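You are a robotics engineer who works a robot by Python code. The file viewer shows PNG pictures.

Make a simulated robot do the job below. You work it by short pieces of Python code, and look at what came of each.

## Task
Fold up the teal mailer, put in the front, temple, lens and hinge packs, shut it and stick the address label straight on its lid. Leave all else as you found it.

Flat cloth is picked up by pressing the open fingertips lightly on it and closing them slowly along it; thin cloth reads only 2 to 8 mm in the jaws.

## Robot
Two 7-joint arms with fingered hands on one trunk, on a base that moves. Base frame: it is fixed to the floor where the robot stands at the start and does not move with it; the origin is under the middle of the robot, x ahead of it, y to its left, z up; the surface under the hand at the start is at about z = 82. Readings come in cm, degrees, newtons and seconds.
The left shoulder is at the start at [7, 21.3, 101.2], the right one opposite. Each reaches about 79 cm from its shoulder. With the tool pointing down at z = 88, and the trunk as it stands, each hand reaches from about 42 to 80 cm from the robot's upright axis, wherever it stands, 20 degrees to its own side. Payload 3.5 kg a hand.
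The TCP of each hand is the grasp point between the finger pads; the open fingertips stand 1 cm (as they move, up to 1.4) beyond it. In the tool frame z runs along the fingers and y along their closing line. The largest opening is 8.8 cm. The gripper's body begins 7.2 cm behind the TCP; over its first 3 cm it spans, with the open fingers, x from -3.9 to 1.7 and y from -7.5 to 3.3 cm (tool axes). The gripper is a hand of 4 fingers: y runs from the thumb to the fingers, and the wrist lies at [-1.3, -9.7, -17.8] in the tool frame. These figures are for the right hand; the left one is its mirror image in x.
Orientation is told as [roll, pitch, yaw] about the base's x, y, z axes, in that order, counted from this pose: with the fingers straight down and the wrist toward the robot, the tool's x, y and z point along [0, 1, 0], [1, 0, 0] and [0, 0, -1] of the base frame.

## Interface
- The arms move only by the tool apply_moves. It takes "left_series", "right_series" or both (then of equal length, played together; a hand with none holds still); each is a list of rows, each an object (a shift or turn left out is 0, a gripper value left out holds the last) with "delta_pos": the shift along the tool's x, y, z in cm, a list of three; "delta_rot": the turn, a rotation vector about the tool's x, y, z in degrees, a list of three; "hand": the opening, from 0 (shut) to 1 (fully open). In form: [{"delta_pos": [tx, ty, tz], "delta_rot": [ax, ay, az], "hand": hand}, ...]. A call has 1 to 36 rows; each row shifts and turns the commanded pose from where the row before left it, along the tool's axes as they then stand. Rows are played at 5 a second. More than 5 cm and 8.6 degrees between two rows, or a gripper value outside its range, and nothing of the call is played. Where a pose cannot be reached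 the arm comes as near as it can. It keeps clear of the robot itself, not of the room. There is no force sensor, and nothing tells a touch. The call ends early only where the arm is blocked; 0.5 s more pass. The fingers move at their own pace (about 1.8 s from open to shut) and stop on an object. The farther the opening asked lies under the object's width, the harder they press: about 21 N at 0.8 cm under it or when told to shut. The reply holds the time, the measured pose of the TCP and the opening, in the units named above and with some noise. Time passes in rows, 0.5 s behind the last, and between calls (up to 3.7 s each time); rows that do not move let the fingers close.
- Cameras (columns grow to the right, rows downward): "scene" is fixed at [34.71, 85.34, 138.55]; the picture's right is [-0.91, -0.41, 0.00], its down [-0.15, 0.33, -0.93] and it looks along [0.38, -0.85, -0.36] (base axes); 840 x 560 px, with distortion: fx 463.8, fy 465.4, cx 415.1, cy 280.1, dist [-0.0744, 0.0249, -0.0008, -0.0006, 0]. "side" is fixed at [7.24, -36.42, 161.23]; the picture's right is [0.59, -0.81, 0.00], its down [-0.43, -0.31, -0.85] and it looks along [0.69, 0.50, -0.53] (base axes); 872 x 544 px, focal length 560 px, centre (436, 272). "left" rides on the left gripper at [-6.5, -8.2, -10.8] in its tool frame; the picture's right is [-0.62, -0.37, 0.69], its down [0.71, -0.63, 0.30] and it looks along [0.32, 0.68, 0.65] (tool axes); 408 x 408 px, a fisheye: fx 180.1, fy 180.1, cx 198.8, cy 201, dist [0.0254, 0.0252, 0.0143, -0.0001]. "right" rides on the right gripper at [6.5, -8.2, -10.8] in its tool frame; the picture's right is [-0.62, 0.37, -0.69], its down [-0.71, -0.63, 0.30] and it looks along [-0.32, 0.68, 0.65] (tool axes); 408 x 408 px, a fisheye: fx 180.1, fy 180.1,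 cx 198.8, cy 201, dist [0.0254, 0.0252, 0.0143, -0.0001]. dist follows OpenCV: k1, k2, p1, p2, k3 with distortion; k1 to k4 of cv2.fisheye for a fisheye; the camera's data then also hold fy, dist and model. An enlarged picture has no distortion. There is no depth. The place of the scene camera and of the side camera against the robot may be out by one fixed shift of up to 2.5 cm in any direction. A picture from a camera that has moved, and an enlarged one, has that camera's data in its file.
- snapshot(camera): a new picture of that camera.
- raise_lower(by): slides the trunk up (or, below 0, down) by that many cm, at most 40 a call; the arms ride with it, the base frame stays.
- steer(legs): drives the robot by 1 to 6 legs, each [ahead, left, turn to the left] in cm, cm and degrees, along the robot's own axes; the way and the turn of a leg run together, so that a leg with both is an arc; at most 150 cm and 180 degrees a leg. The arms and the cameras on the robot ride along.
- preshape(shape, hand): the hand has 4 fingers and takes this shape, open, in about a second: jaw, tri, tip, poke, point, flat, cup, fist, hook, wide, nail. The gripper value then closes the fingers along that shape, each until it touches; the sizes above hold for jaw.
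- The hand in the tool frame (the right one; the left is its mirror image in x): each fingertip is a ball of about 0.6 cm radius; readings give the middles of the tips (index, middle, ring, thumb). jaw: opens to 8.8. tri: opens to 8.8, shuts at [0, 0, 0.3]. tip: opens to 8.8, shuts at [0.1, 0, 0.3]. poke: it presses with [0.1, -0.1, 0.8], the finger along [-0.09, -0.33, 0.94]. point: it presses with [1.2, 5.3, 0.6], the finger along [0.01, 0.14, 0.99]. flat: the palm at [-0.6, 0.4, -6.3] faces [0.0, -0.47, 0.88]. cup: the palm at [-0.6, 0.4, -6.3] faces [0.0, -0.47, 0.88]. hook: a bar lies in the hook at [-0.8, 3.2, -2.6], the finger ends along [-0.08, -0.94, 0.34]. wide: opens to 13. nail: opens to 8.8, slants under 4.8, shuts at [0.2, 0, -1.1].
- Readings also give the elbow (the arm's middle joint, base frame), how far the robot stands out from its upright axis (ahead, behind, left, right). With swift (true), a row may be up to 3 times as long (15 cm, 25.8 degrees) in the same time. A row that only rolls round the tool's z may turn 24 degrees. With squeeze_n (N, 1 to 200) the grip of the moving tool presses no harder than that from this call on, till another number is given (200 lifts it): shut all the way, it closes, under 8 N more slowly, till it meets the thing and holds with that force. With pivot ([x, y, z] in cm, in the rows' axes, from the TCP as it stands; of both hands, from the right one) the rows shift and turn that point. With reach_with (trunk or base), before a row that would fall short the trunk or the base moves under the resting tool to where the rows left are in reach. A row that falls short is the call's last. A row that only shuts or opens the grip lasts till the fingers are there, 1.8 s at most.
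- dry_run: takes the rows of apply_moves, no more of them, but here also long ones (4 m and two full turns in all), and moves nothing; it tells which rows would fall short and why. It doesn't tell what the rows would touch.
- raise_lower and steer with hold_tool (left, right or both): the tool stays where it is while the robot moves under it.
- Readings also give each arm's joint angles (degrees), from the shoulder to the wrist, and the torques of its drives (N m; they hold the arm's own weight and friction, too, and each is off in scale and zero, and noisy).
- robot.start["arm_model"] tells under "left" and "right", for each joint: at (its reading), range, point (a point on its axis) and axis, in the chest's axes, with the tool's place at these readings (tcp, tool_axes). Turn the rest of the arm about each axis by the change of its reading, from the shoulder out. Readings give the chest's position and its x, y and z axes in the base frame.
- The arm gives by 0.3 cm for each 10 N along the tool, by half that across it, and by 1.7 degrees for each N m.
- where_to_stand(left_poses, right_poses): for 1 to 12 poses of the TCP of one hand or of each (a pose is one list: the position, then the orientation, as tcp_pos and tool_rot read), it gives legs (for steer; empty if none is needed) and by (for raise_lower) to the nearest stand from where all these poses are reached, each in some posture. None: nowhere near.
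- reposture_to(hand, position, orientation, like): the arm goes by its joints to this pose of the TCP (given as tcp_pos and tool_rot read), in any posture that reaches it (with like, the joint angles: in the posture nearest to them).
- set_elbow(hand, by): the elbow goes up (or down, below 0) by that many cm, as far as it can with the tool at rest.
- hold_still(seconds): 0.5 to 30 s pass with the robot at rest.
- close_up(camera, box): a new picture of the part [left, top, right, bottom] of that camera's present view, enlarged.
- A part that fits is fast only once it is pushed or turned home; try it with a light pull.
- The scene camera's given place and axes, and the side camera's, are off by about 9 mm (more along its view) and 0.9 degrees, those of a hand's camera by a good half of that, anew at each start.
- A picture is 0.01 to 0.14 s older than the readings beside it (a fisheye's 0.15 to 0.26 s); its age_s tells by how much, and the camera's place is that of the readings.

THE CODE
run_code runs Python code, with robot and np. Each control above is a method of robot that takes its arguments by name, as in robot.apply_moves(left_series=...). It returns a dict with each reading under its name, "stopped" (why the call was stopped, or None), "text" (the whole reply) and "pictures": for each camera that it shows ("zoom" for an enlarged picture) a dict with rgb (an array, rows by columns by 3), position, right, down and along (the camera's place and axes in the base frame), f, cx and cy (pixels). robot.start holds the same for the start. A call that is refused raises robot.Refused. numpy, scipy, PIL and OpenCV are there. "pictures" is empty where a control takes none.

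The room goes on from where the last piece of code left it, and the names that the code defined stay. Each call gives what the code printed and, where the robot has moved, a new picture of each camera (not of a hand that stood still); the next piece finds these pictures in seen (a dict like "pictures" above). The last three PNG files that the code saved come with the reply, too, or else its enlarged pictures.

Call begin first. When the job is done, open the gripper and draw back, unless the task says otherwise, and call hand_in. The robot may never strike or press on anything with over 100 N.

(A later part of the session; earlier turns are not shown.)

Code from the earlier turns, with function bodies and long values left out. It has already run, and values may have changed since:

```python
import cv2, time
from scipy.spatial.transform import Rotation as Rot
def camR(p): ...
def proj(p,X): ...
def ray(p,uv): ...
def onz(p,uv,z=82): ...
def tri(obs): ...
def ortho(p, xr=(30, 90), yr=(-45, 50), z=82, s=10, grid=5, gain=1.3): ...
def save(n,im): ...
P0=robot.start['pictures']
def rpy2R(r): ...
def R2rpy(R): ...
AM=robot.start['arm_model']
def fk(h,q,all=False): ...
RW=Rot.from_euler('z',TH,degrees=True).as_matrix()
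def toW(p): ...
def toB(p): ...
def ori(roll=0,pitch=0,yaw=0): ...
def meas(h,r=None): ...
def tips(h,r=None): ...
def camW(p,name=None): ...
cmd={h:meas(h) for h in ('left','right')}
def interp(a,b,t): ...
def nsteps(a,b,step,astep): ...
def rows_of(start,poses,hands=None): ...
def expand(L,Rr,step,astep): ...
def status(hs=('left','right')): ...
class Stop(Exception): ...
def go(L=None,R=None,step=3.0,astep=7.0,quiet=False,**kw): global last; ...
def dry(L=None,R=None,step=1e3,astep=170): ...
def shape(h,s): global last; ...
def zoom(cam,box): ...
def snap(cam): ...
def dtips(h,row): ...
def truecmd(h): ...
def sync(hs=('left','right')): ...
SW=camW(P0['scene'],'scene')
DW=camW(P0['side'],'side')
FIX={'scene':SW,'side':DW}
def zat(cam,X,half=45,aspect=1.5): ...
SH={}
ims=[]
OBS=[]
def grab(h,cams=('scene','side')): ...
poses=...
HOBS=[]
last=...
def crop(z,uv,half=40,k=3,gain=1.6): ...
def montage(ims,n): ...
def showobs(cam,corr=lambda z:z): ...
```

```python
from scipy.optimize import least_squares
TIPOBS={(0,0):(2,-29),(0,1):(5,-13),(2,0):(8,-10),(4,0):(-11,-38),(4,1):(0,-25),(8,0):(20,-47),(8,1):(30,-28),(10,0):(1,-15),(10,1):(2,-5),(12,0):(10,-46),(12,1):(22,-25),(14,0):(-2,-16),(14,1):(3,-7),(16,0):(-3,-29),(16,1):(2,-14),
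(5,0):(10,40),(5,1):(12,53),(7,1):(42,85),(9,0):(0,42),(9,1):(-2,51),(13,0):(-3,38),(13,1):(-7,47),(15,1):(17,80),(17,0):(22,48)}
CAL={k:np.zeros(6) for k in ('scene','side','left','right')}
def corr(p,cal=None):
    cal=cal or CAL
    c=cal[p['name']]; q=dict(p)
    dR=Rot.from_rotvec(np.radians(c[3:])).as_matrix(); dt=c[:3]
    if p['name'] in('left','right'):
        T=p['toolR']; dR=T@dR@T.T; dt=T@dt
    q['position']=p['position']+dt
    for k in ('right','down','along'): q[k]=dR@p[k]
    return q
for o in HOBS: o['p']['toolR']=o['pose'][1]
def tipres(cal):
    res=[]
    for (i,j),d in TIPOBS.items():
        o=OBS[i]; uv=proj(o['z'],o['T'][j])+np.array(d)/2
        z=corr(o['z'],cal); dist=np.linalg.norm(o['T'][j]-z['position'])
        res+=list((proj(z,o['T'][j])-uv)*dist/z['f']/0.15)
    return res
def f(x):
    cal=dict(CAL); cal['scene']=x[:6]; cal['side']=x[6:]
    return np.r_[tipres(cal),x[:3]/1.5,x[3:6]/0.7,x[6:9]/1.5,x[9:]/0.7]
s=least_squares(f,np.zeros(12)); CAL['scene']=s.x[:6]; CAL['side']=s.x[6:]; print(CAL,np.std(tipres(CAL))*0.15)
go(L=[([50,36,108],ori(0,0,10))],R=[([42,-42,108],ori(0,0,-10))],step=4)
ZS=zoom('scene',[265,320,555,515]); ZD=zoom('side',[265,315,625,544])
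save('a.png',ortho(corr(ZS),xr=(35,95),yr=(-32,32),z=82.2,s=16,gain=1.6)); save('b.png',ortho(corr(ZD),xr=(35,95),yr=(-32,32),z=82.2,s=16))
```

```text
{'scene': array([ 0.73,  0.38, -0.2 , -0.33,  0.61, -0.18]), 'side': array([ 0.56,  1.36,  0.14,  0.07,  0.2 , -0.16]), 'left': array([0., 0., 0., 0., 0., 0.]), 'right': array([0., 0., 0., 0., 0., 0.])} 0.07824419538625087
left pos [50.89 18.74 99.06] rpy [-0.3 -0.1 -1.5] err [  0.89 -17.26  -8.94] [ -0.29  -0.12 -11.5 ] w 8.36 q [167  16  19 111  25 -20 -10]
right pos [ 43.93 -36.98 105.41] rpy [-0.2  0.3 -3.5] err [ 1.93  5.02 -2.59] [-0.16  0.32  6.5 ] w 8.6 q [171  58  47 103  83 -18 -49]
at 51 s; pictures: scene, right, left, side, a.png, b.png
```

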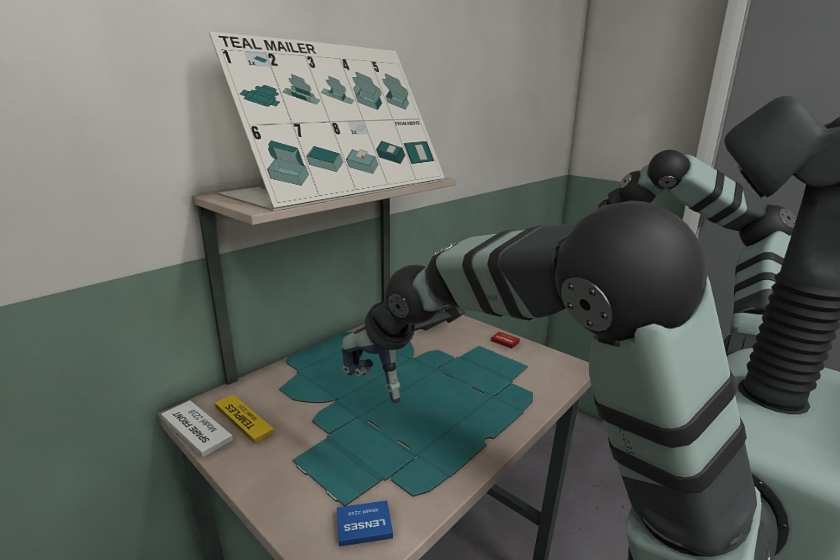

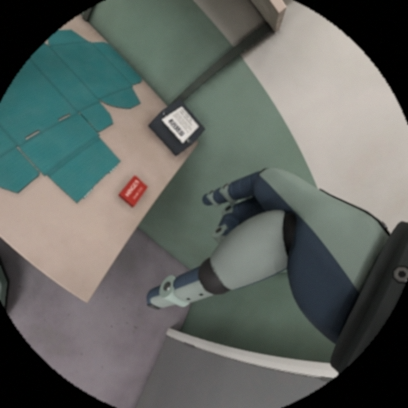

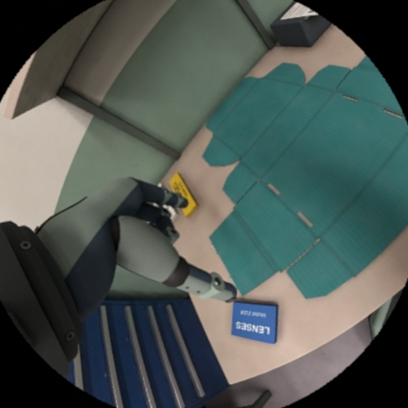

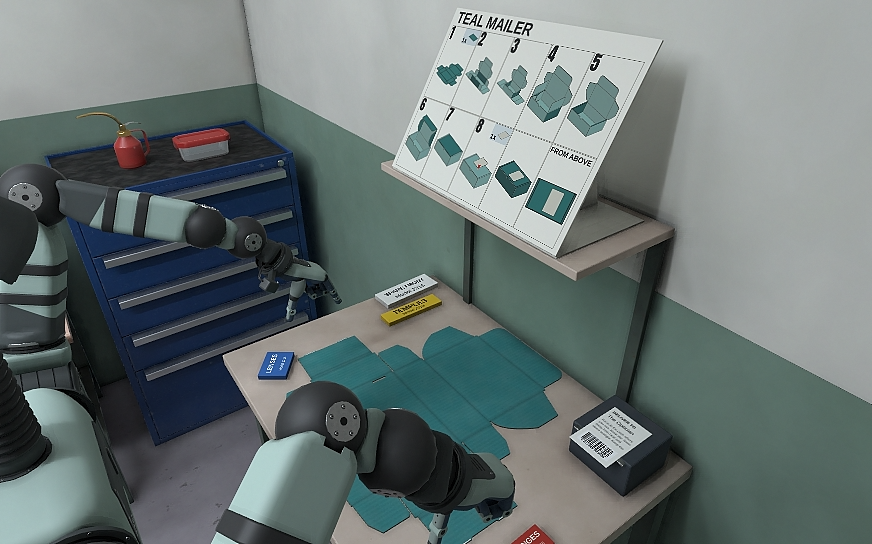

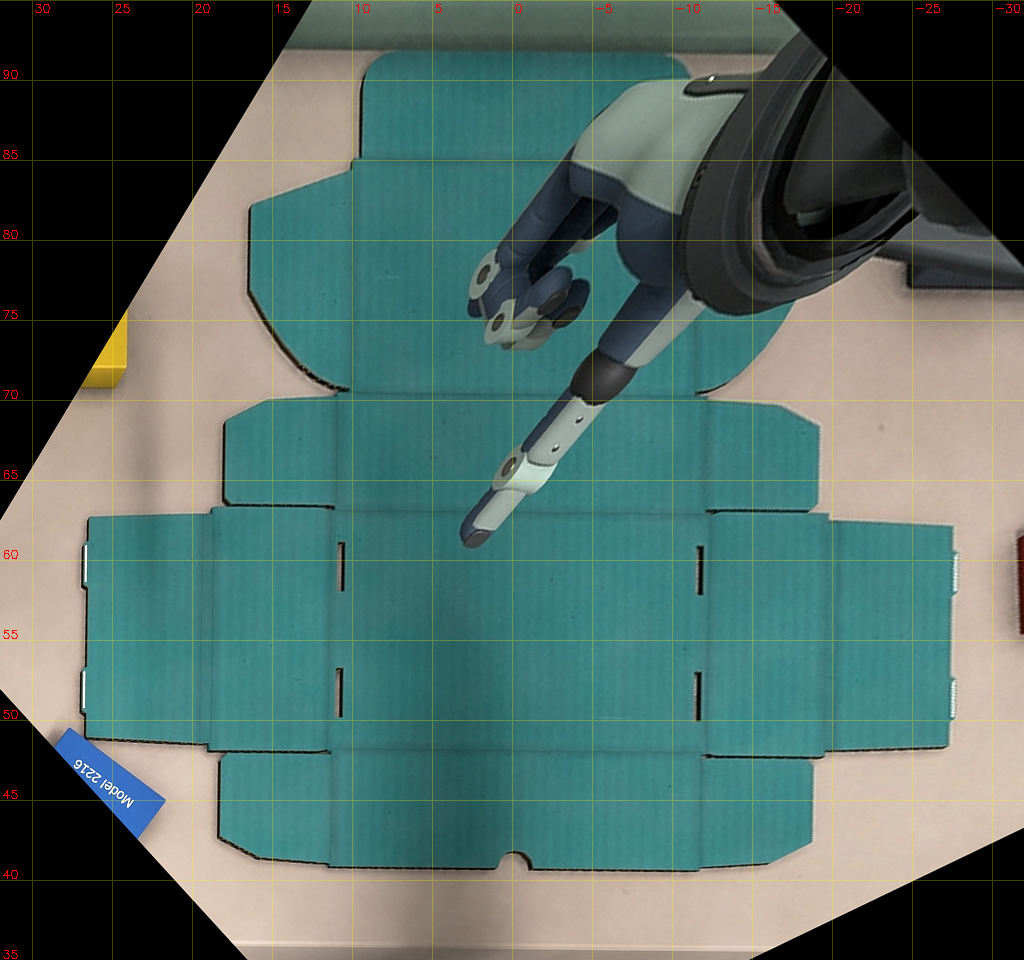

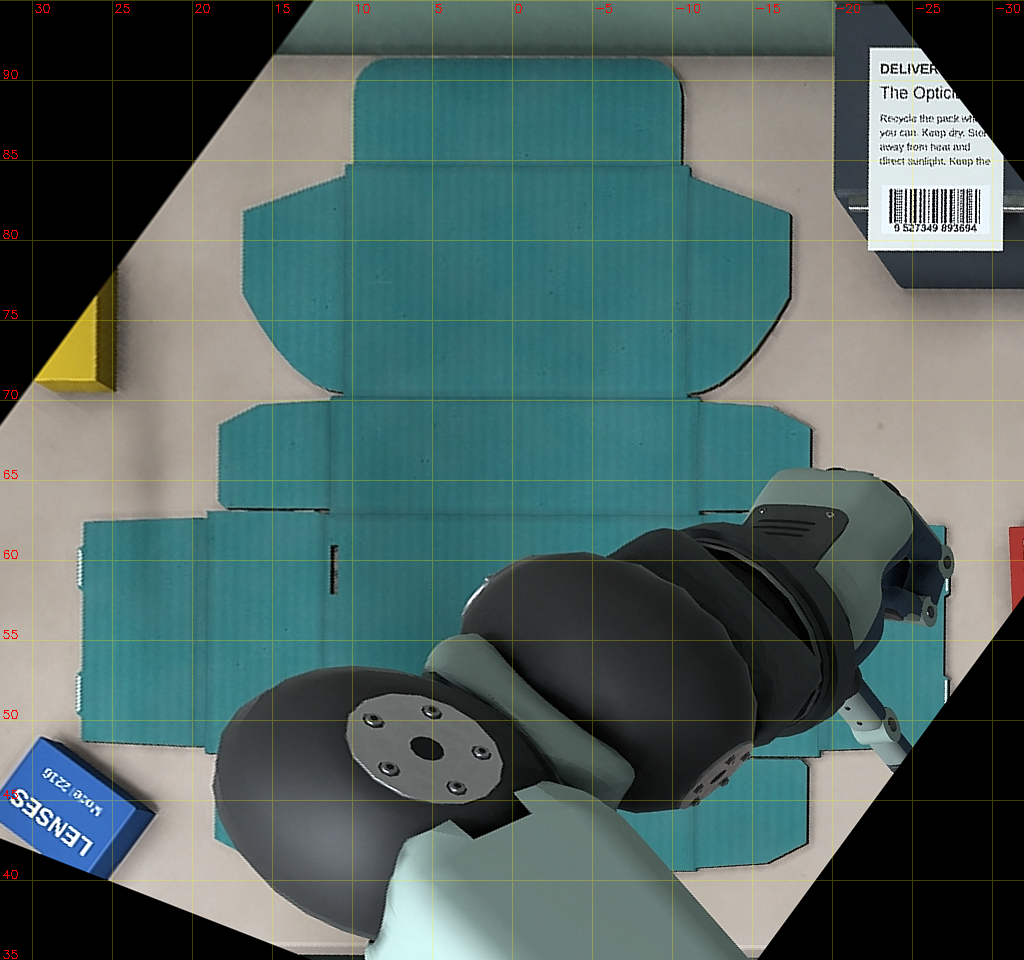

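```python
print(last['text'])
```

```text
clock: 51.3
left_tcp_pos: [64.69, 34.4, 99.06]
left_tool_rot: [-0.3, -0.1, -19.5]
left_grip_width: 8.36
left_shape: tip
left_fingertips: [[-0.01, 4.91, 0.17], [0.82, -0.28, -3.88], [2.1, -0.58, -4.66], [-0.01, -4.97, 0.12]]
left_joint angles: [167.0, 16.2, 18.9, 110.8, 24.9, -20.0, -10.1]
left_joint torques: [9.38, -1.52, 2.79, -7.08, -0.19, 0.34, 0.06]
left_elbow: [34.0, 54.19, 128.16]
right_tcp_pos: [40.85, -16.44, 105.41]
right_tool_rot: [-0.2, 0.3, -21.5]
right_grip_width: 8.6
right_shape: tip
right_fingertips: [[-0.08, 4.83, 0.17], [-0.77, -0.25, -3.89], [-2.03, -0.59, -4.62], [-0.04, -4.9, 0.07]]
right_joint angles: [171.0, 58.2, 46.6, 103.1, 82.8, -18.1, -49.2]
right_joint torques: [6.25, -8.12, 5.22, -2.72, -0.58, 0.27, -0.12]
right_elbow: [7.61, -15.02, 117.69]
right hand out of reach, approached as far as the arm can: row 4 (row 4: joint 1, 5 at its end (1 is at the shoulder); short by 0.8 cm and 1.0 degrees)
left joints allow a turn about the tool's z of: [150.0, -80.0]
right joints allow a turn about the tool's z of: [0.0, -130.0]
trunk travel left (down, up): [-57.5, 26.5]
robot x, y, heading: [9.77, 31.95, -17.5]
stands out: [57.1, 26.5, 35.1, 52.9]
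chest position: [10.24, 31.43, 101.13]
chest axes: [[0.9542, -0.2992, -0.0019], [0.2992, 0.9542, 0.0001], [0.0018, -0.0007, 1.0]]
at 51 s; pictures: none, as the robot has not moved
```

```python
def go(L=None,R=None,step=3.0,astep=7.0,quiet=False,**kw):
    global last
    out,hs=expand(L,R,step,astep)
    n=len(next(iter(out.values())))
    for s in range(0,n,36):
        args={h+'_series':rows_of(cmd[h],out[h][s:s+36],hs[h][s:s+36]) for h in out}
        r=robot.apply_moves(**args,**kw); last=r
        for h in out: cmd[h]=out[h][min(s+36,n)-1]
        known=('clock','left_','right_','left joints','right joints','trunk travel','robot x','stands out','chest')
        extra=[l for l in r['text'].split('\n') if l.strip() and not l.startswith(known)]
        if extra: print('NOTE',extra)
        if r['stopped'] or 'out of reach' in r['text']:
            print('STOPPED',r['stopped']); status(out.keys()); sync(out.keys()); raise Stop()
    if not quiet: status(out.keys())
    return r
def snap(cam):
    p=camW(robot.snapshot(camera=cam)['pictures'][cam],cam)
    if cam in('left','right'): p['toolR']=meas(cam)[1]
    return p
def zoom(cam,box):
    p=camW(robot.close_up(camera=cam,box=[int(b) for b in box])['pictures']['zoom'],cam)
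    if cam in('left','right'): p['toolR']=meas(cam)[1]
    return p
last=robot.raise_lower(by=14); sync(); status()
print(dry(L=[([50,40,108],ori(0,0,10))],R=[([42,-45,104],ori(0,0,-30))]))
go(L=[([50,40,108],ori(0,0,10))],R=[([42,-45,104],ori(0,0,-30))],step=4)
ZS=zoom('scene',[265,320,555,515]); ZD=zoom('side',[265,315,625,544])
```

```text
left pos [ 51.08  18.53 112.86] rpy [-0.1  0.  -1.4] err [ 0.11 -0.07 -0.13] [-0.04  0.   -0.25] w 8.36 q [167  16  19 111  26 -20 -10]
right pos [ 43.97 -36.91 119.21] rpy [-0.1  0.3 -3.5] err [-0.05 -0.16 -0.17] [-0.08  0.31  0.08] w 8.6 q [170  59  49 103  84 -17 -49]
right hand would fall short: row 1 (row 1: joint 1, 5 at its end (1 is at the shoulder); short by 15.2 cm and 23.0 degrees; another posture of the arm reaches the last pose; with reach_with the robot looks for a place from which the rows are in reach)
left fingertips at the last pose, as now bent (base frame): [[75.3, 54.2, 107.8], [70.2, 55.7, 111.9], [70.1, 57.0, 112.6], [65.5, 55.6, 107.9]]
right fingertips at the last pose, as now bent (base frame): [[39.8, -27.1, 103.8], [35.8, -23.8, 107.9], [34.6, -24.5, 108.6], [33.2, -19.8, 103.9]]
NOTE ['right hand out of reach, approached as far as the arm can: row 1 (row 1: joint 1, 5 at its end (1 is at the shoulder); short by 1.9 cm and 3.0 degrees)']
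STOPPED None
left pos [ 50.62  22.09 112.22] rpy [-0.  -0.1  0.6] err [  0.62 -17.91   4.22] [ 0.01 -0.1  -9.4 ] w 8.36 q [168  20  15 112  26 -18 -13]
right pos [ 44.07 -37.19 118.38] rpy [ 0.1  0.3 -5.2] err [ 2.07  7.81 14.38] [ 0.19  0.26 24.8 ] w 8.6 q [170  60  48 104  84 -16 -48]
Traceback (most recent call last):
  File "code17", line 27, in <module>
    go(L=[([50,40,108],ori(0,0,10))],R=[([42,-45,104],ori(0,0,-30))],step=4)
    ~~^^^^^^^^^^^^^^^^^^^^^^^^^^^^^^^^^^^^^^^^^^^^^^^^^^^^^^^^^^^^^^^^^^^^^^
  File "code17", line 14, in go
    print('STOPPED',r['stopped']); status(out.keys()); sync(out.keys()); raise Stop()
                                                                         ^^^^^^^^^^^^
Stop
at 55 s; pictures: scene, right, left, side
```

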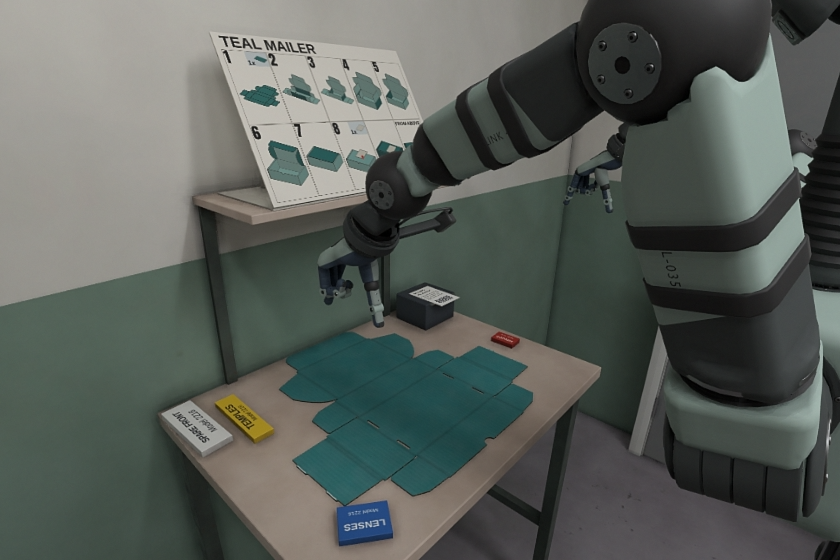

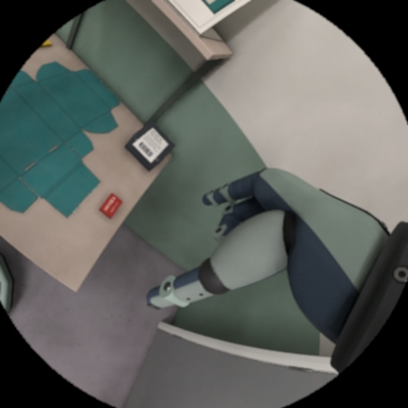

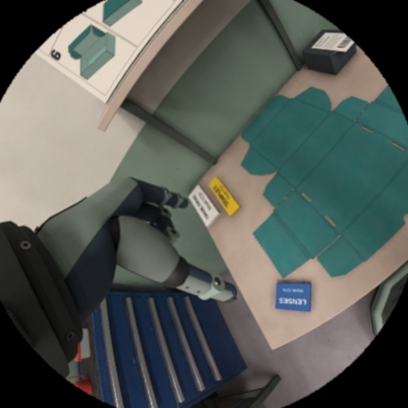

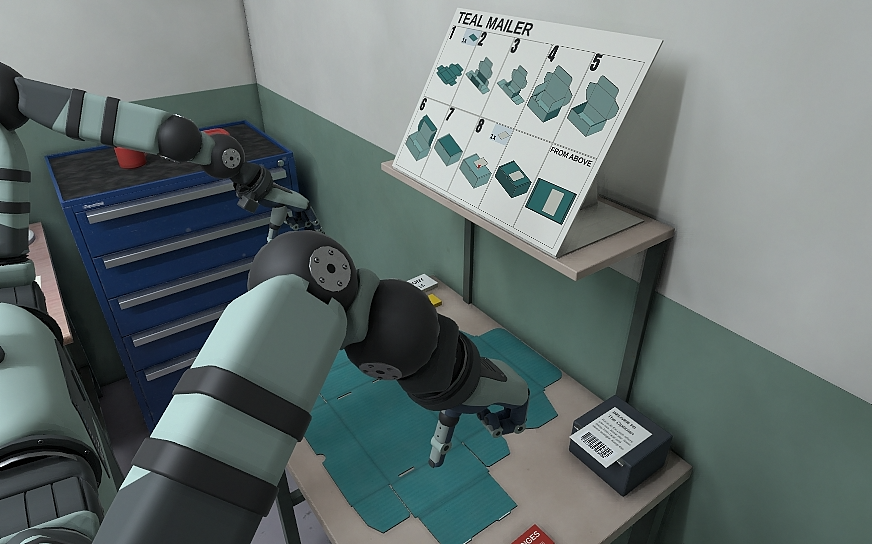

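```python
def chest(r=None):
    r=r or last
    return toW(r['chest position']), RW.T@np.array(r['chest axes']).T
def fkW(h,q,dz=0):
    c,Rc=chest(); p,R,pts=fk(h,q,True)
    c=c+[0,0,dz]
    return c+Rc@p,Rc@R,c+pts@Rc.T
_A={h:(np.array(AM[h]['axis'])/np.linalg.norm(AM[h]['axis'],axis=1)[:,None],np.array(AM[h]['point']),np.array(AM[h]['at']),np.array(AM[h]['range'])) for h in AM}
def fkJ(h,q):
    ax,pt,at,_=_A[h]; R=np.eye(3); t=np.zeros(3); P=[];A=[]
    for i in range(7):
        P.append(R@pt[i]+t); A.append(R@ax[i])
        a=ax[i]; th=np.radians(q[i]-at[i]); K=np.array([[0,-a[2],a[1]],[a[2],0,-a[0]],[-a[1],a[0],0]])
        Ri=np.eye(3)+np.sin(th)*K+(1-np.cos(th))*K@K
        t=R@(pt[i]-Ri@pt[i])+t; R=R@Ri
    p=R@np.array(AM[h]['tcp'])+t; Rt=R@np.array(AM[h]['tool_axes']).T
    P=np.array(P);A=np.array(A)
    J=np.vstack([np.cross(A,p-P).T,A.T])
    return p,Rt,J,P
def ik(h,p,R,q0,dz=0,it=80,center=0.3):
    c,Rc=chest(); pt=Rc.T@(np.asarray(p)-c-[0,0,dz]); Rt=Rc.T@R
    rg=_A[h][3]; q=np.array(q0,float); mid=rg.mean(1); hw=(rg[:,1]-rg[:,0])/2
    for k in range(it):
        pp,RR,J,P=fkJ(h,q)
        U,_,Vt=np.linalg.svd(RR); RR=U@Vt
        e=np.r_[pt-pp,20*Rot.from_matrix(Rt@RR.T).as_rotvec()]; J=J.copy(); J[3:]*=20
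        Ji=J.T@np.linalg.inv(J@J.T+1.0*np.eye(6))
        dq=np.degrees(Ji@e)
        if k<it-10:
            u=(q-mid)/hw; dq+=(np.eye(7)-np.linalg.pinv(J)@J)@(-center*30*u**5)
        m=np.abs(dq).max(); 
        if m>15: dq*=15/m
        q=np.clip(q+dq,rg[:,0],rg[:,1])
    marg=np.minimum(q-rg[:,0],rg[:,1]-q).min()
    return q,float(np.linalg.norm(e)),float(marg),c+[0,0,dz]+P@Rc.T
def families(h,p,R,dz=0,n=25):
    rg=_A[h][3]; out=[]
    for i in range(n):
        q,e,m,P=ik(h,p,R,np.random.uniform(rg[:,0],rg[:,1]),dz)
        if e<0.2 and not any(np.abs(q-o[0]).max()<25 for o in out): out.append((q,m,P))
    for q,m,P in sorted(out,key=lambda o:-o[1]): print('  q',np.round(q).astype(int),'marg %.0f'%m,'elbow',P[3],'wrist',P[5])
print(fkW('right',last['right_joint angles'])[0],meas('right')[0],chest())
for dz in (0,12):
  for p,R in [([55,-10,85],ori()),([55,-20,85],ori(0,0,90)),([55,-20,85],ori(0,0,-90)),([75,-5,85],ori())]:
    print(dz,p,R2rpy(R)); families('right',p,R,dz,15)
```

```text
[ 43.86 -37.22 118.53] [ 44.07 -37.19 118.38] (array([  0.09,  -0.98, 115.07]), array([[ 1.  , -0.01,  0.  ],
       [ 0.01,  1.  , -0.  ],
       [-0.  ,  0.  ,  1.  ]]))
0 [55, -10, 85] [0. 0. 0.]
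  q [114  10  38 100  38  20  -4] marg 33 elbow [ 34.81 -25.27 125.09] wrist [ 45.32 -11.26 102.79]
  q [ 99  23  64  97  56  30 -18] marg 28 elbow [ 35.2  -30.91 118.42] wrist [ 45.32 -11.26 102.79]
  q [ 33   2 141  94 -72  89 147] marg 6 elbow [ 24.86 -21.4   91.38] wrist [ 45.32 -11.25 102.79]
0 [55, -20, 85] [ 0.  0. 90.]
  q [ 101   34   48   69   27  -47 -124] marg 48 elbow [ 32.72 -36.72 118.09] wrist [ 56.26 -29.69 102.79]
  q [107  16  -3  64 -49 -42 -71] marg 35 elbow [ 35.13 -29.98 120.59] wrist [ 56.26 -29.69 102.79]
0 [55, -20, 85] [  0.   0. -90.]
  q [110 -18   8  70  50 -41  77] marg 5 elbow [ 34.11 -12.14 121.98] wrist [ 53.74 -10.32 102.79]
0 [75, -5, 85] [0. 0. 0.]
12 [55, -10, 85] [0. 0. 0.]
  q [ 68  26  83  84  43  46 -49] marg 41 elbow [ 32.87 -32.3  116.57] wrist [ 45.31 -11.26 102.79]
  q [ 95   7  35  86  30  28 -10] marg 30 elbow [ 36.67 -23.87 127.2 ] wrist [ 45.32 -11.26 102.79]
12 [55, -20, 85] [ 0.  0. 90.]
  q [ 86  22  24  51 -18 -47 -98] marg 45 elbow [ 34.69 -31.88 122.45] wrist [ 56.26 -29.69 102.79]
  q [ 82  16   4  39 -48 -43 -72] marg 36 elbow [ 34.89 -29.87 120.34] wrist [ 56.26 -29.69 102.79]
  q [  46   -7 -130   48   32  100   93] marg 15 elbow [ 29.48 -20.6  107.74] wrist [ 56.26 -29.68 102.79]
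12 [55, -20, 85] [  0.   0. -90.]
  q [ 45   6 121  51 -46 107 -99] marg 8 elbow [ 29.06 -22.4  107.21] wrist [ 53.74 -10.31 102.79]
  q [ 67  -5 116  11  78  66  12] marg 6 elbow [ 34.46 -16.87 117.03] wrist [ 53.74 -10.31 102.79]
  q [ 86 -19   2  48  53 -39  75] marg 4 elbow [ 34.57 -12.24 122.15] wrist [ 53.74 -10.32 102.79]
12 [75, -5, 85] [0. 0. 0.]
at 55 s; pictures: none, as the robot has not moved
```

```python
ZS=zoom('scene',[265,320,555,515])
def repost(h,p,R,like=None):
    global last
    Rb=RW@R
    kw={} if like is None else dict(like=[float(x) for x in like])
    last=robot.reposture_to(hand=h,position=[float(x) for x in toB(p)],orientation=[float(x) for x in R2rpy(Rb)],**kw)
    if last['stopped']: print('STOPPED',last['stopped'])
    sync([h]); status([h])
go(R=[([50,-36,108],ori(0,0,15)),([50,-38,100],ori(0,0,30))],L=[([50,30,106],ori(0,0,-10)),([50,38,102],ori(0,0,-30))],step=4)
last=robot.hold_still(seconds=0.6)
ZD=zoom('side',[265,315,625,544])
for h in ('left','right'): HOBS.append(dict(h=h,pose=meas(h),p=snap(h)))
```

```text
left pos [ 50.17  38.05 101.95] rpy [  0.    0.1 -30. ] err [ 0.17  0.05 -0.05] [ 0.05  0.09 -0.  ] w 8.36 q [160  44  -8  98   4 -30 -67]
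right pos [ 50.2  -38.05 100.01] rpy [-0.3  0.1 30. ] err [ 0.2  -0.05  0.01] [-0.31 -0.06  0.  ] w 8.6 q [145  71  37  99  50 -18 -88]
at 58 s; pictures: scene, right, left, side, 138_zoom.png, 141_zoom.png
```

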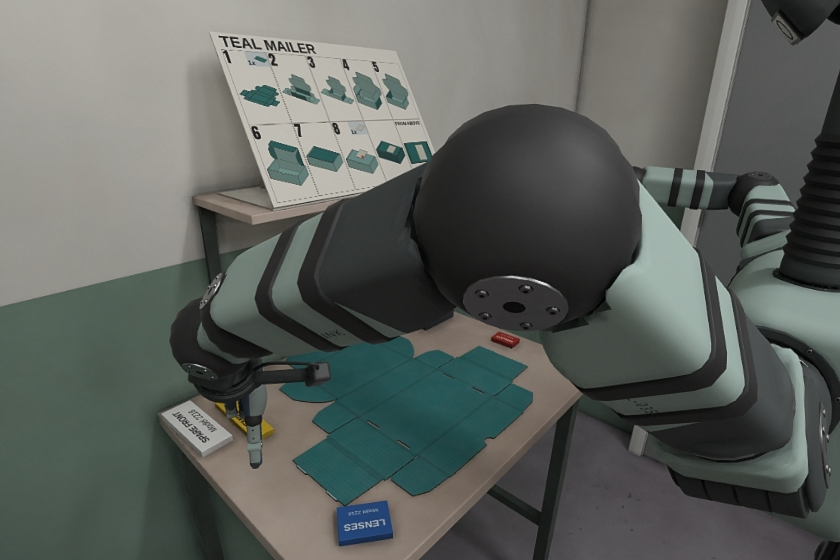

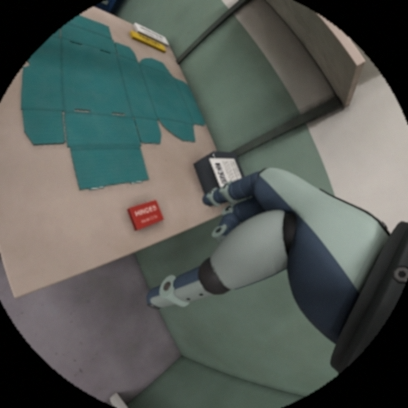

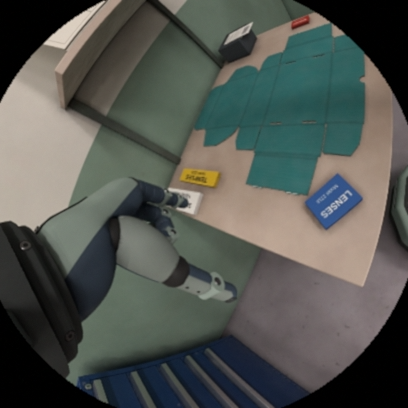

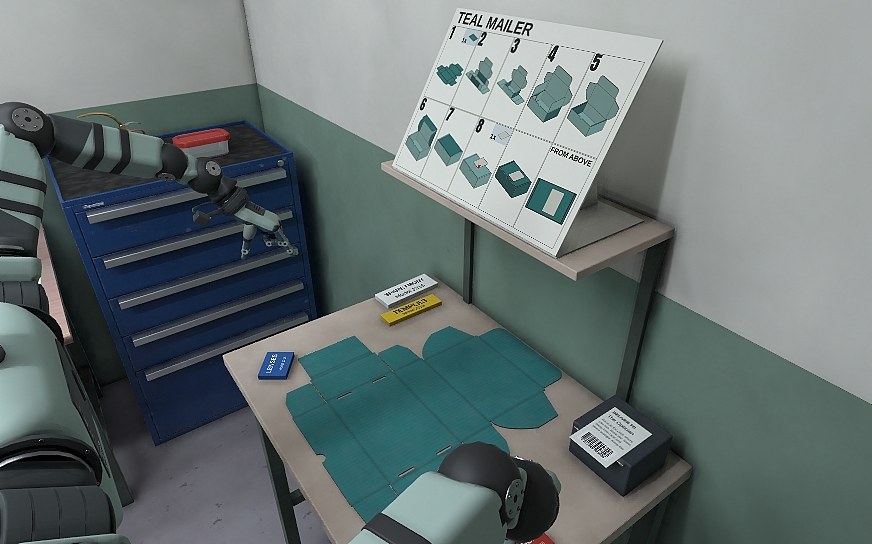

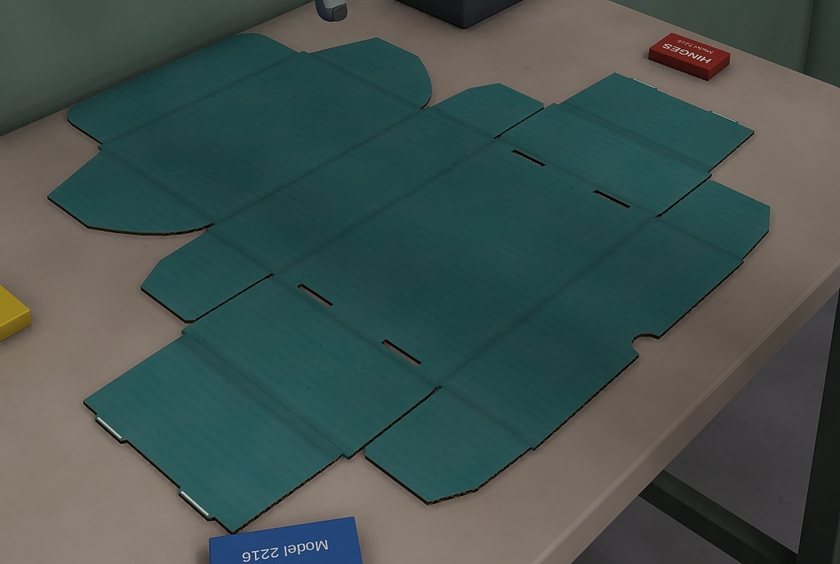

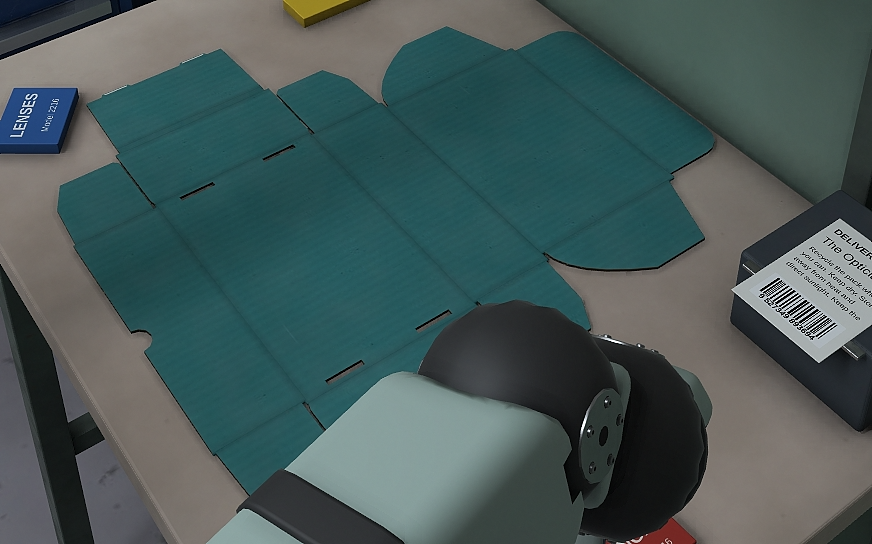

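```python
for o in HOBS: o['p']['toolR']=o['pose'][1]
from scipy.ndimage import map_coordinates, gaussian_filter
def teal(rgb):
    f=rgb.astype(float)+4
    return np.log((f[...,1]+f[...,2])/2/f[...,0])
# straight outline edges of the left half: (a0,b0,a1,b1), outward normal to the left of the direction
E0=np.array([[-14.8,1.6,-14.8,11.0],[-14.5,12.0,-14.25,15.7],[-12.5,18.5,-8.2,18.5],[-7.2,20.0,-7.0,23.5],[-7.0,23.5,-6.9,26.6],
 [-1.9,27.0,1.9,27.0],[6.95,26.6,7.15,20.0],[8.2,18.5,12.5,18.5],[14.25,15.7,14.5,13.0],[21.5,17.1,26.0,17.1],[26.6,16.6,28.6,11.2],[29.8,10.25,34.3,10.25]])
def blankpts(pose,ab,z):
    c,s=np.cos(np.radians(pose[2])),np.sin(np.radians(pose[2]))
    return np.stack([pose[0]+c*ab[...,0]-s*ab[...,1],pose[1]+s*ab[...,0]+c*ab[...,1],np.full(ab.shape[:-1],z)],-1)
def edgeobs(p,pose,E,z,rng=1.0,n=5):
    T=gaussian_filter(teal(p['rgb']),0.6); q=corr(p); out=[]
    G=p['rgb'].astype(float).mean(2)
    for ei,e in enumerate(E):
        a=e[:2];b=e[2:]; d=(b-a)/np.linalg.norm(b-a); nrm=np.array([-d[1],d[0]])
        cen=np.array([0,0]) if ei<7 else (np.array([11,10]) if ei<9 else np.array([22,0]) if ei<11 else np.array([32,0]))
        if ei in(3,4,6): cen=np.array([0,23])
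        if nrm@((a+b)/2-cen)<0: nrm=-nrm
        for sg in (1,-1):
            for t in np.linspace(0.1,0.9,n):
                ss=np.linspace(-rng,rng,81)
                ab=(a+(b-a)*t+ss[:,None]*nrm)*[1,sg]
                uv=proj(q,blankpts(pose,ab,z))
                if uv.min()<3 or uv[:,0].max()>T.shape[1]-4 or uv[:,1].max()>T.shape[0]-4: continue
                v=map_coordinates(T,[uv[:,1],uv[:,0]],order=1); g=map_coordinates(G,[uv[:,1],uv[:,0]],order=1)
                if v[:8].min()<0.55 or v[-8:].max()>0.0 or g[-8:].min()<70: continue
                # the side of the sheet is dark, so use the linear teal share
                rgb=np.stack([map_coordinates(p['rgb'][...,k].astype(float),[uv[:,1],uv[:,0]],order=1) for k in range(3)],1)
                w=(rgb[:,1]+rgb[:,2])/2-rgb[:,0]; th=(w[:8].mean()+w[-8:].mean())/2
                k=np.argmax(w<th); 
                if k<1: continue
                fr=(w[k-1]-th)/(w[k-1]-w[k]); u=uv[k-1]+(uv[k]-uv[k-1])*fr
                out.append((ei,sg,nrm,u))
    return out
VIEWS=[ZS,ZD]+[o['p'] for o in HOBS]
BP=np.array([55.5,0,-0.5]); ZB=82.2; EO=np.zeros(len(E0)); 
def shifted(EO):
    E=E0.copy(); return E
for rng in (1.8,1.0,0.7):
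    EB=[edgeobs(p,BP,E0,ZB,rng) for p in VIEWS]
    pre=[]
    for p,ob in zip(VIEWS,EB):
        pre.append((np.array([ray(p,o[3]) for o in ob]).reshape(-1,3),np.array([o[0] for o in ob],int),np.array([o[1] for o in ob]),np.array([o[2] for o in ob]).reshape(-1,2)))
    def f(x,show=False):
        cal={k:x[6*i:6*i+6] for i,k in enumerate(('scene','side','left','right'))}
        bp=x[24:27]; z=x[27]; eo=x[28:]; res=[]
        for p,(rays,ei,sg,nrm) in zip(VIEWS,pre):
            if len(ei)==0: continue
            q=corr(p,cal); d=rays@camR(p).T@camR(q)
            X=q['position']+d*((z-q['position'][2])/d[:,2])[:,None]
            c,s_=np.cos(np.radians(bp[2])),np.sin(np.radians(bp[2])); dx=X[:,0]-bp[0]; dy=X[:,1]-bp[1]
            ab=np.stack([c*dx+s_*dy,(-s_*dx+c*dy)*sg],1)
            r=((ab-E0[ei,:2])*nrm).sum(1)-eo[ei]
            if show: print(p['name'],len(r),'mean %.2f sd %.2f'%(r.mean(),r.std()))
            res+=list(r/(0.12 if p['name'] in FIX else 0.3))
        pri=np.r_[x[:3]/1.5,x[3:6]/0.7,x[6:9]/1.5,x[9:12]/0.7,x[12:24]/0.4,eo/0.15]
        return np.r_[res,tipres(cal),pri]
    x0=np.r_[CAL['scene'],CAL['side'],CAL['left'],CAL['right'],BP,ZB,EO]
    s=least_squares(f,x0,loss='soft_l1'); x=s.x
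    for i,k in enumerate(('scene','side','left','right')): CAL[k]=x[6*i:6*i+6]
    BP=x[24:27]; ZB=x[27]; EO=x[28:]
f(x,True); print(CAL,BP,ZB,EO,np.std(tipres(CAL))*0.15)
save('a.png',ortho(corr(ZD),xr=(39,72),yr=(-2,30),z=ZB,s=32,grid=1,gain=1.5)); save('b.png',ortho(corr(ZD),xr=(62,94),yr=(-2,30),z=ZB,s=32,grid=1,gain=1.5))
```

```text
scene 119 mean -0.00 sd 0.01
side 89 mean -0.00 sd 0.02
left 19 mean -0.02 sd 0.02
right 7 mean -0.09 sd 0.07
left 29 mean -0.00 sd 0.03
right 39 mean 0.01 sd 0.07
left 6 mean -0.01 sd 0.01
right 24 mean -0.07 sd 0.01
left 5 mean -0.02 sd 0.01
right 18 mean -0.04 sd 0.05
left 19 mean -0.01 sd 0.04
right 21 mean 0.02 sd 0.07
left 7 mean -0.00 sd 0.01
right 33 mean 0.02 sd 0.04
{'scene': array([ 0.79,  0.36,  0.04, -0.31,  0.85, -0.11]), 'side': array([ 0.22,  1.21, -0.4 ,  0.34,  0.06, -0.29]), 'left': array([-0.56,  0.01, -0.04,  0.03, -0.15,  0.06]), 'right': array([-0.35,  1.24,  0.5 , -0.09, -0.37,  0.18])} [55.27 -0.15 -0.58] 82.4267044488021 [-0.12 -0.05 -0.05 -0.06 -0.04 -0.12 -0.08 -0.03 -0.07 -0.02 -0.18 -0.02] 0.0900317834369627
at 58 s; pictures: a.png, b.png
```

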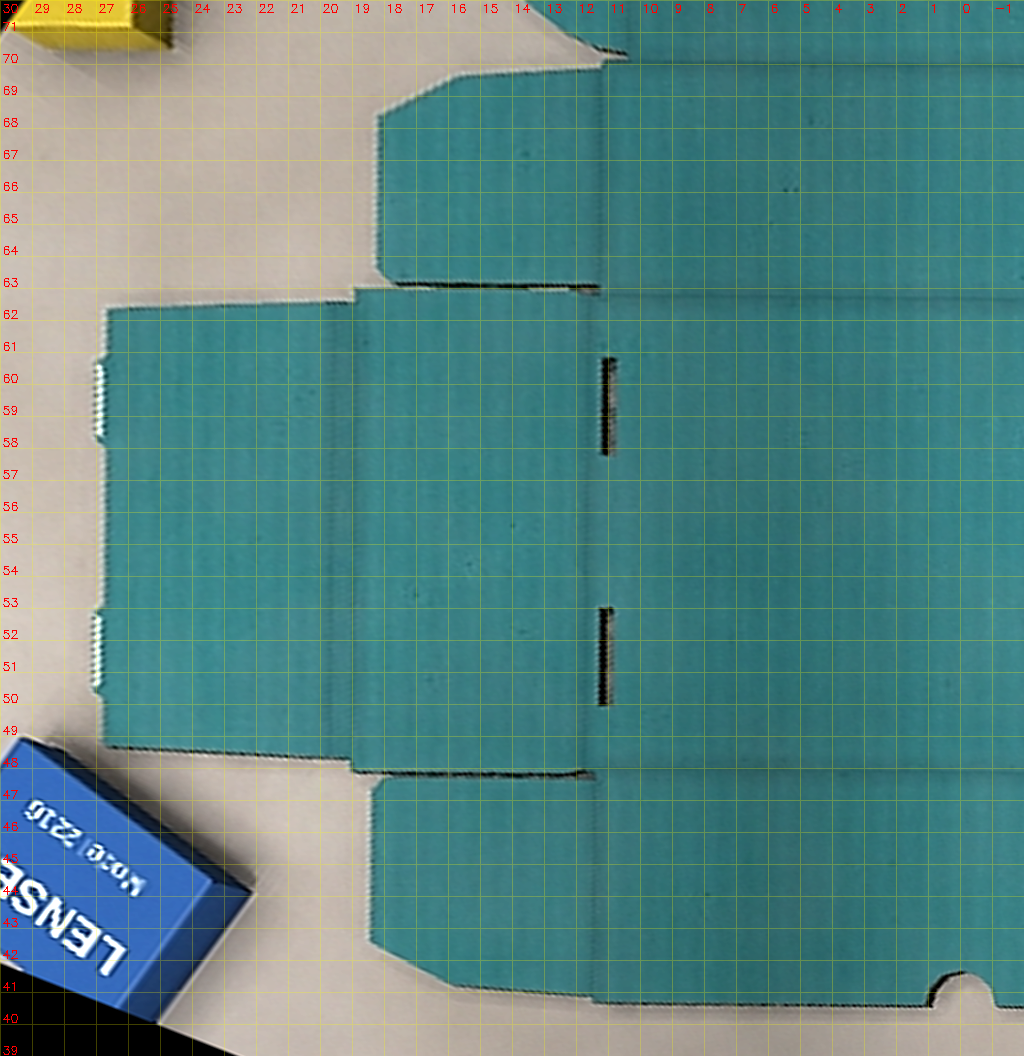

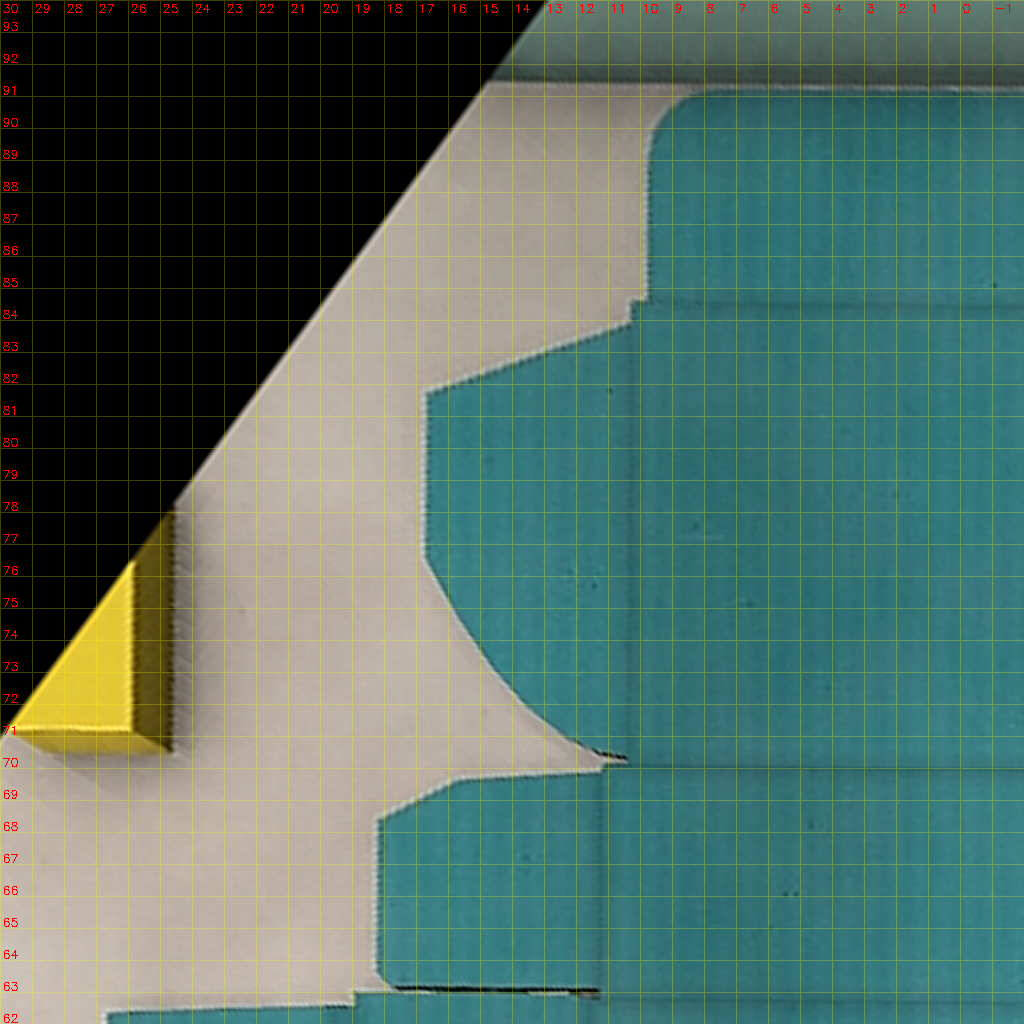

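```python
shape('left','nail')
p=np.array([50,36,106.]); d=p-corr(SW)['position']; d/=np.linalg.norm(d)
xt=-d; yt=np.cross([0,0,-1.],xt); yt/=np.linalg.norm(yt); Rv=np.array([xt,yt,np.cross(xt,yt)]).T
print(R2rpy(Rv)); print(dry(L=[(p,Rv)]))
```

```text
left nail [[-0.01, 4.91, 0.17], [0.82, -0.28, -3.88], [2.1, -0.58, -4.66], [-0.01, -4.97, 0.12]] None
[34.15  0.   62.37]
every row is in reach
left fingertips at the last pose, as now bent (base frame): [[72.6, 54.6, 105.9], [70.1, 49.8, 109.7], [69.4, 50.1, 111.0], [65.6, 47.6, 106.0]]
at 59 s; pictures: scene, side
```

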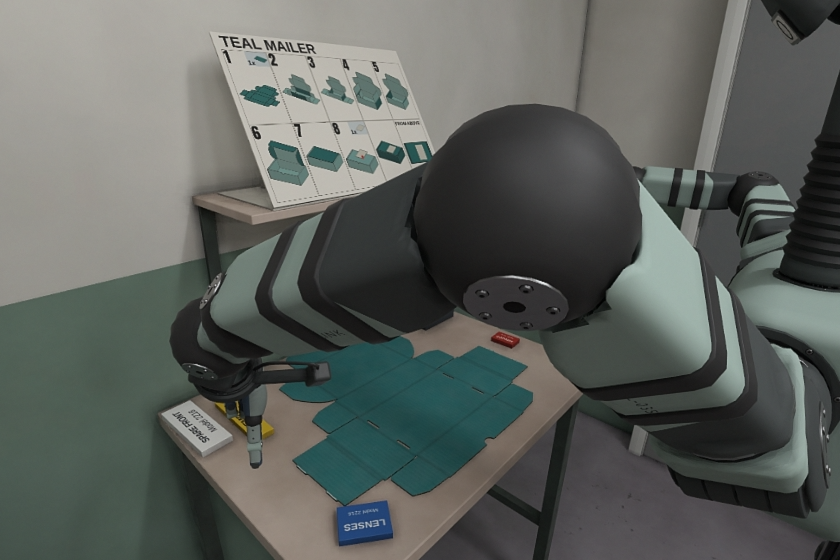

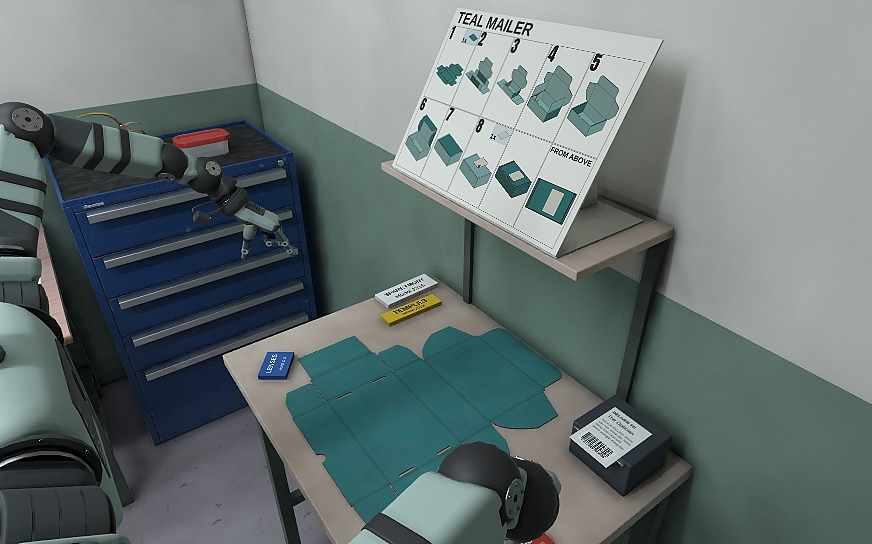

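```python
go(L=[(p,Rv,0.5)],step=4)
def planeview(z,o,ex,ey,xr,yr,s=50,gain=1.6,grid=1):
    W=int((xr[1]-xr[0])*s); H=int((yr[1]-yr[0])*s)
    xs=xr[0]+np.arange(W)/s; ys=yr[0]+np.arange(H)/s
    X=o+xs[None,:,None]*ex+ys[:,None,None]*ey
    uv=proj(corr(z),X).astype(np.float32)
    im=np.clip(cv2.remap(z['rgb'],uv[...,0],uv[...,1],cv2.INTER_CUBIC)*gain,0,255).astype(np.uint8)
    ov=im.copy()
    for x in np.arange(np.ceil(xr[0]),xr[1],grid):
        u=int((x-xr[0])*s); cv2.line(ov,(u,0),(u,H),(255,255,0),1)
    for y in np.arange(np.ceil(yr[0]),yr[1],grid):
        v=int((y-yr[0])*s); cv2.line(ov,(0,v),(W,v),(255,255,0),1)
    im=cv2.addWeighted(im,0.8,ov,0.2,0)
    for x in np.arange(np.ceil(xr[0]),xr[1],grid): cv2.putText(im,'%g'%x,(int((x-xr[0])*s)+1,12),0,0.35,(255,0,0),1)
    for y in np.arange(np.ceil(yr[0]),yr[1],grid): cv2.putText(im,'%g'%y,(1,int((y-yr[0])*s)-1),0,0.35,(255,0,0),1)
    return im
def prof(xr,yr,s,half=75,up=3):
    pm,Rm=meas('left'); z=zat('scene',pm-Rm[:,2]*up,half)
    im=planeview(z,pm,Rm[:,1],Rm[:,2],xr,yr,s)
    for t in last['left_fingertips']: cv2.circle(im,(int((t[1]-xr[0])*s),int((t[2]-yr[0])*s)),int(0.6*s),(255,0,0),1)
    return im
last=robot.hold_still(seconds=0.5)
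save('a.png',prof((-7,7),(-8,2),70,50))
ims=[]
for s_,hv in [('point',None),('jaw',1),('jaw',0.15),('flat',None)]:
    if last['left_shape']!=s_: last=robot.preshape(shape=s_,hand='left')
    if hv is not None: go(L=[(None,None,hv)],quiet=True)
    ims.append(prof((-14,10),(-22,2),25,125,10))
save('b.png',montage(ims,2))
```

```text
left pos [ 50.29  36.01 106.  ] rpy [34.1 -0.1 62.3] err [0.29 0.01 0.  ] [ 0.07 -0.09 -0.07] w 4.3 q [132  -8  -3  76  65 -45   1]
at 69 s; pictures: scene, left, side, a.png, b.png
```

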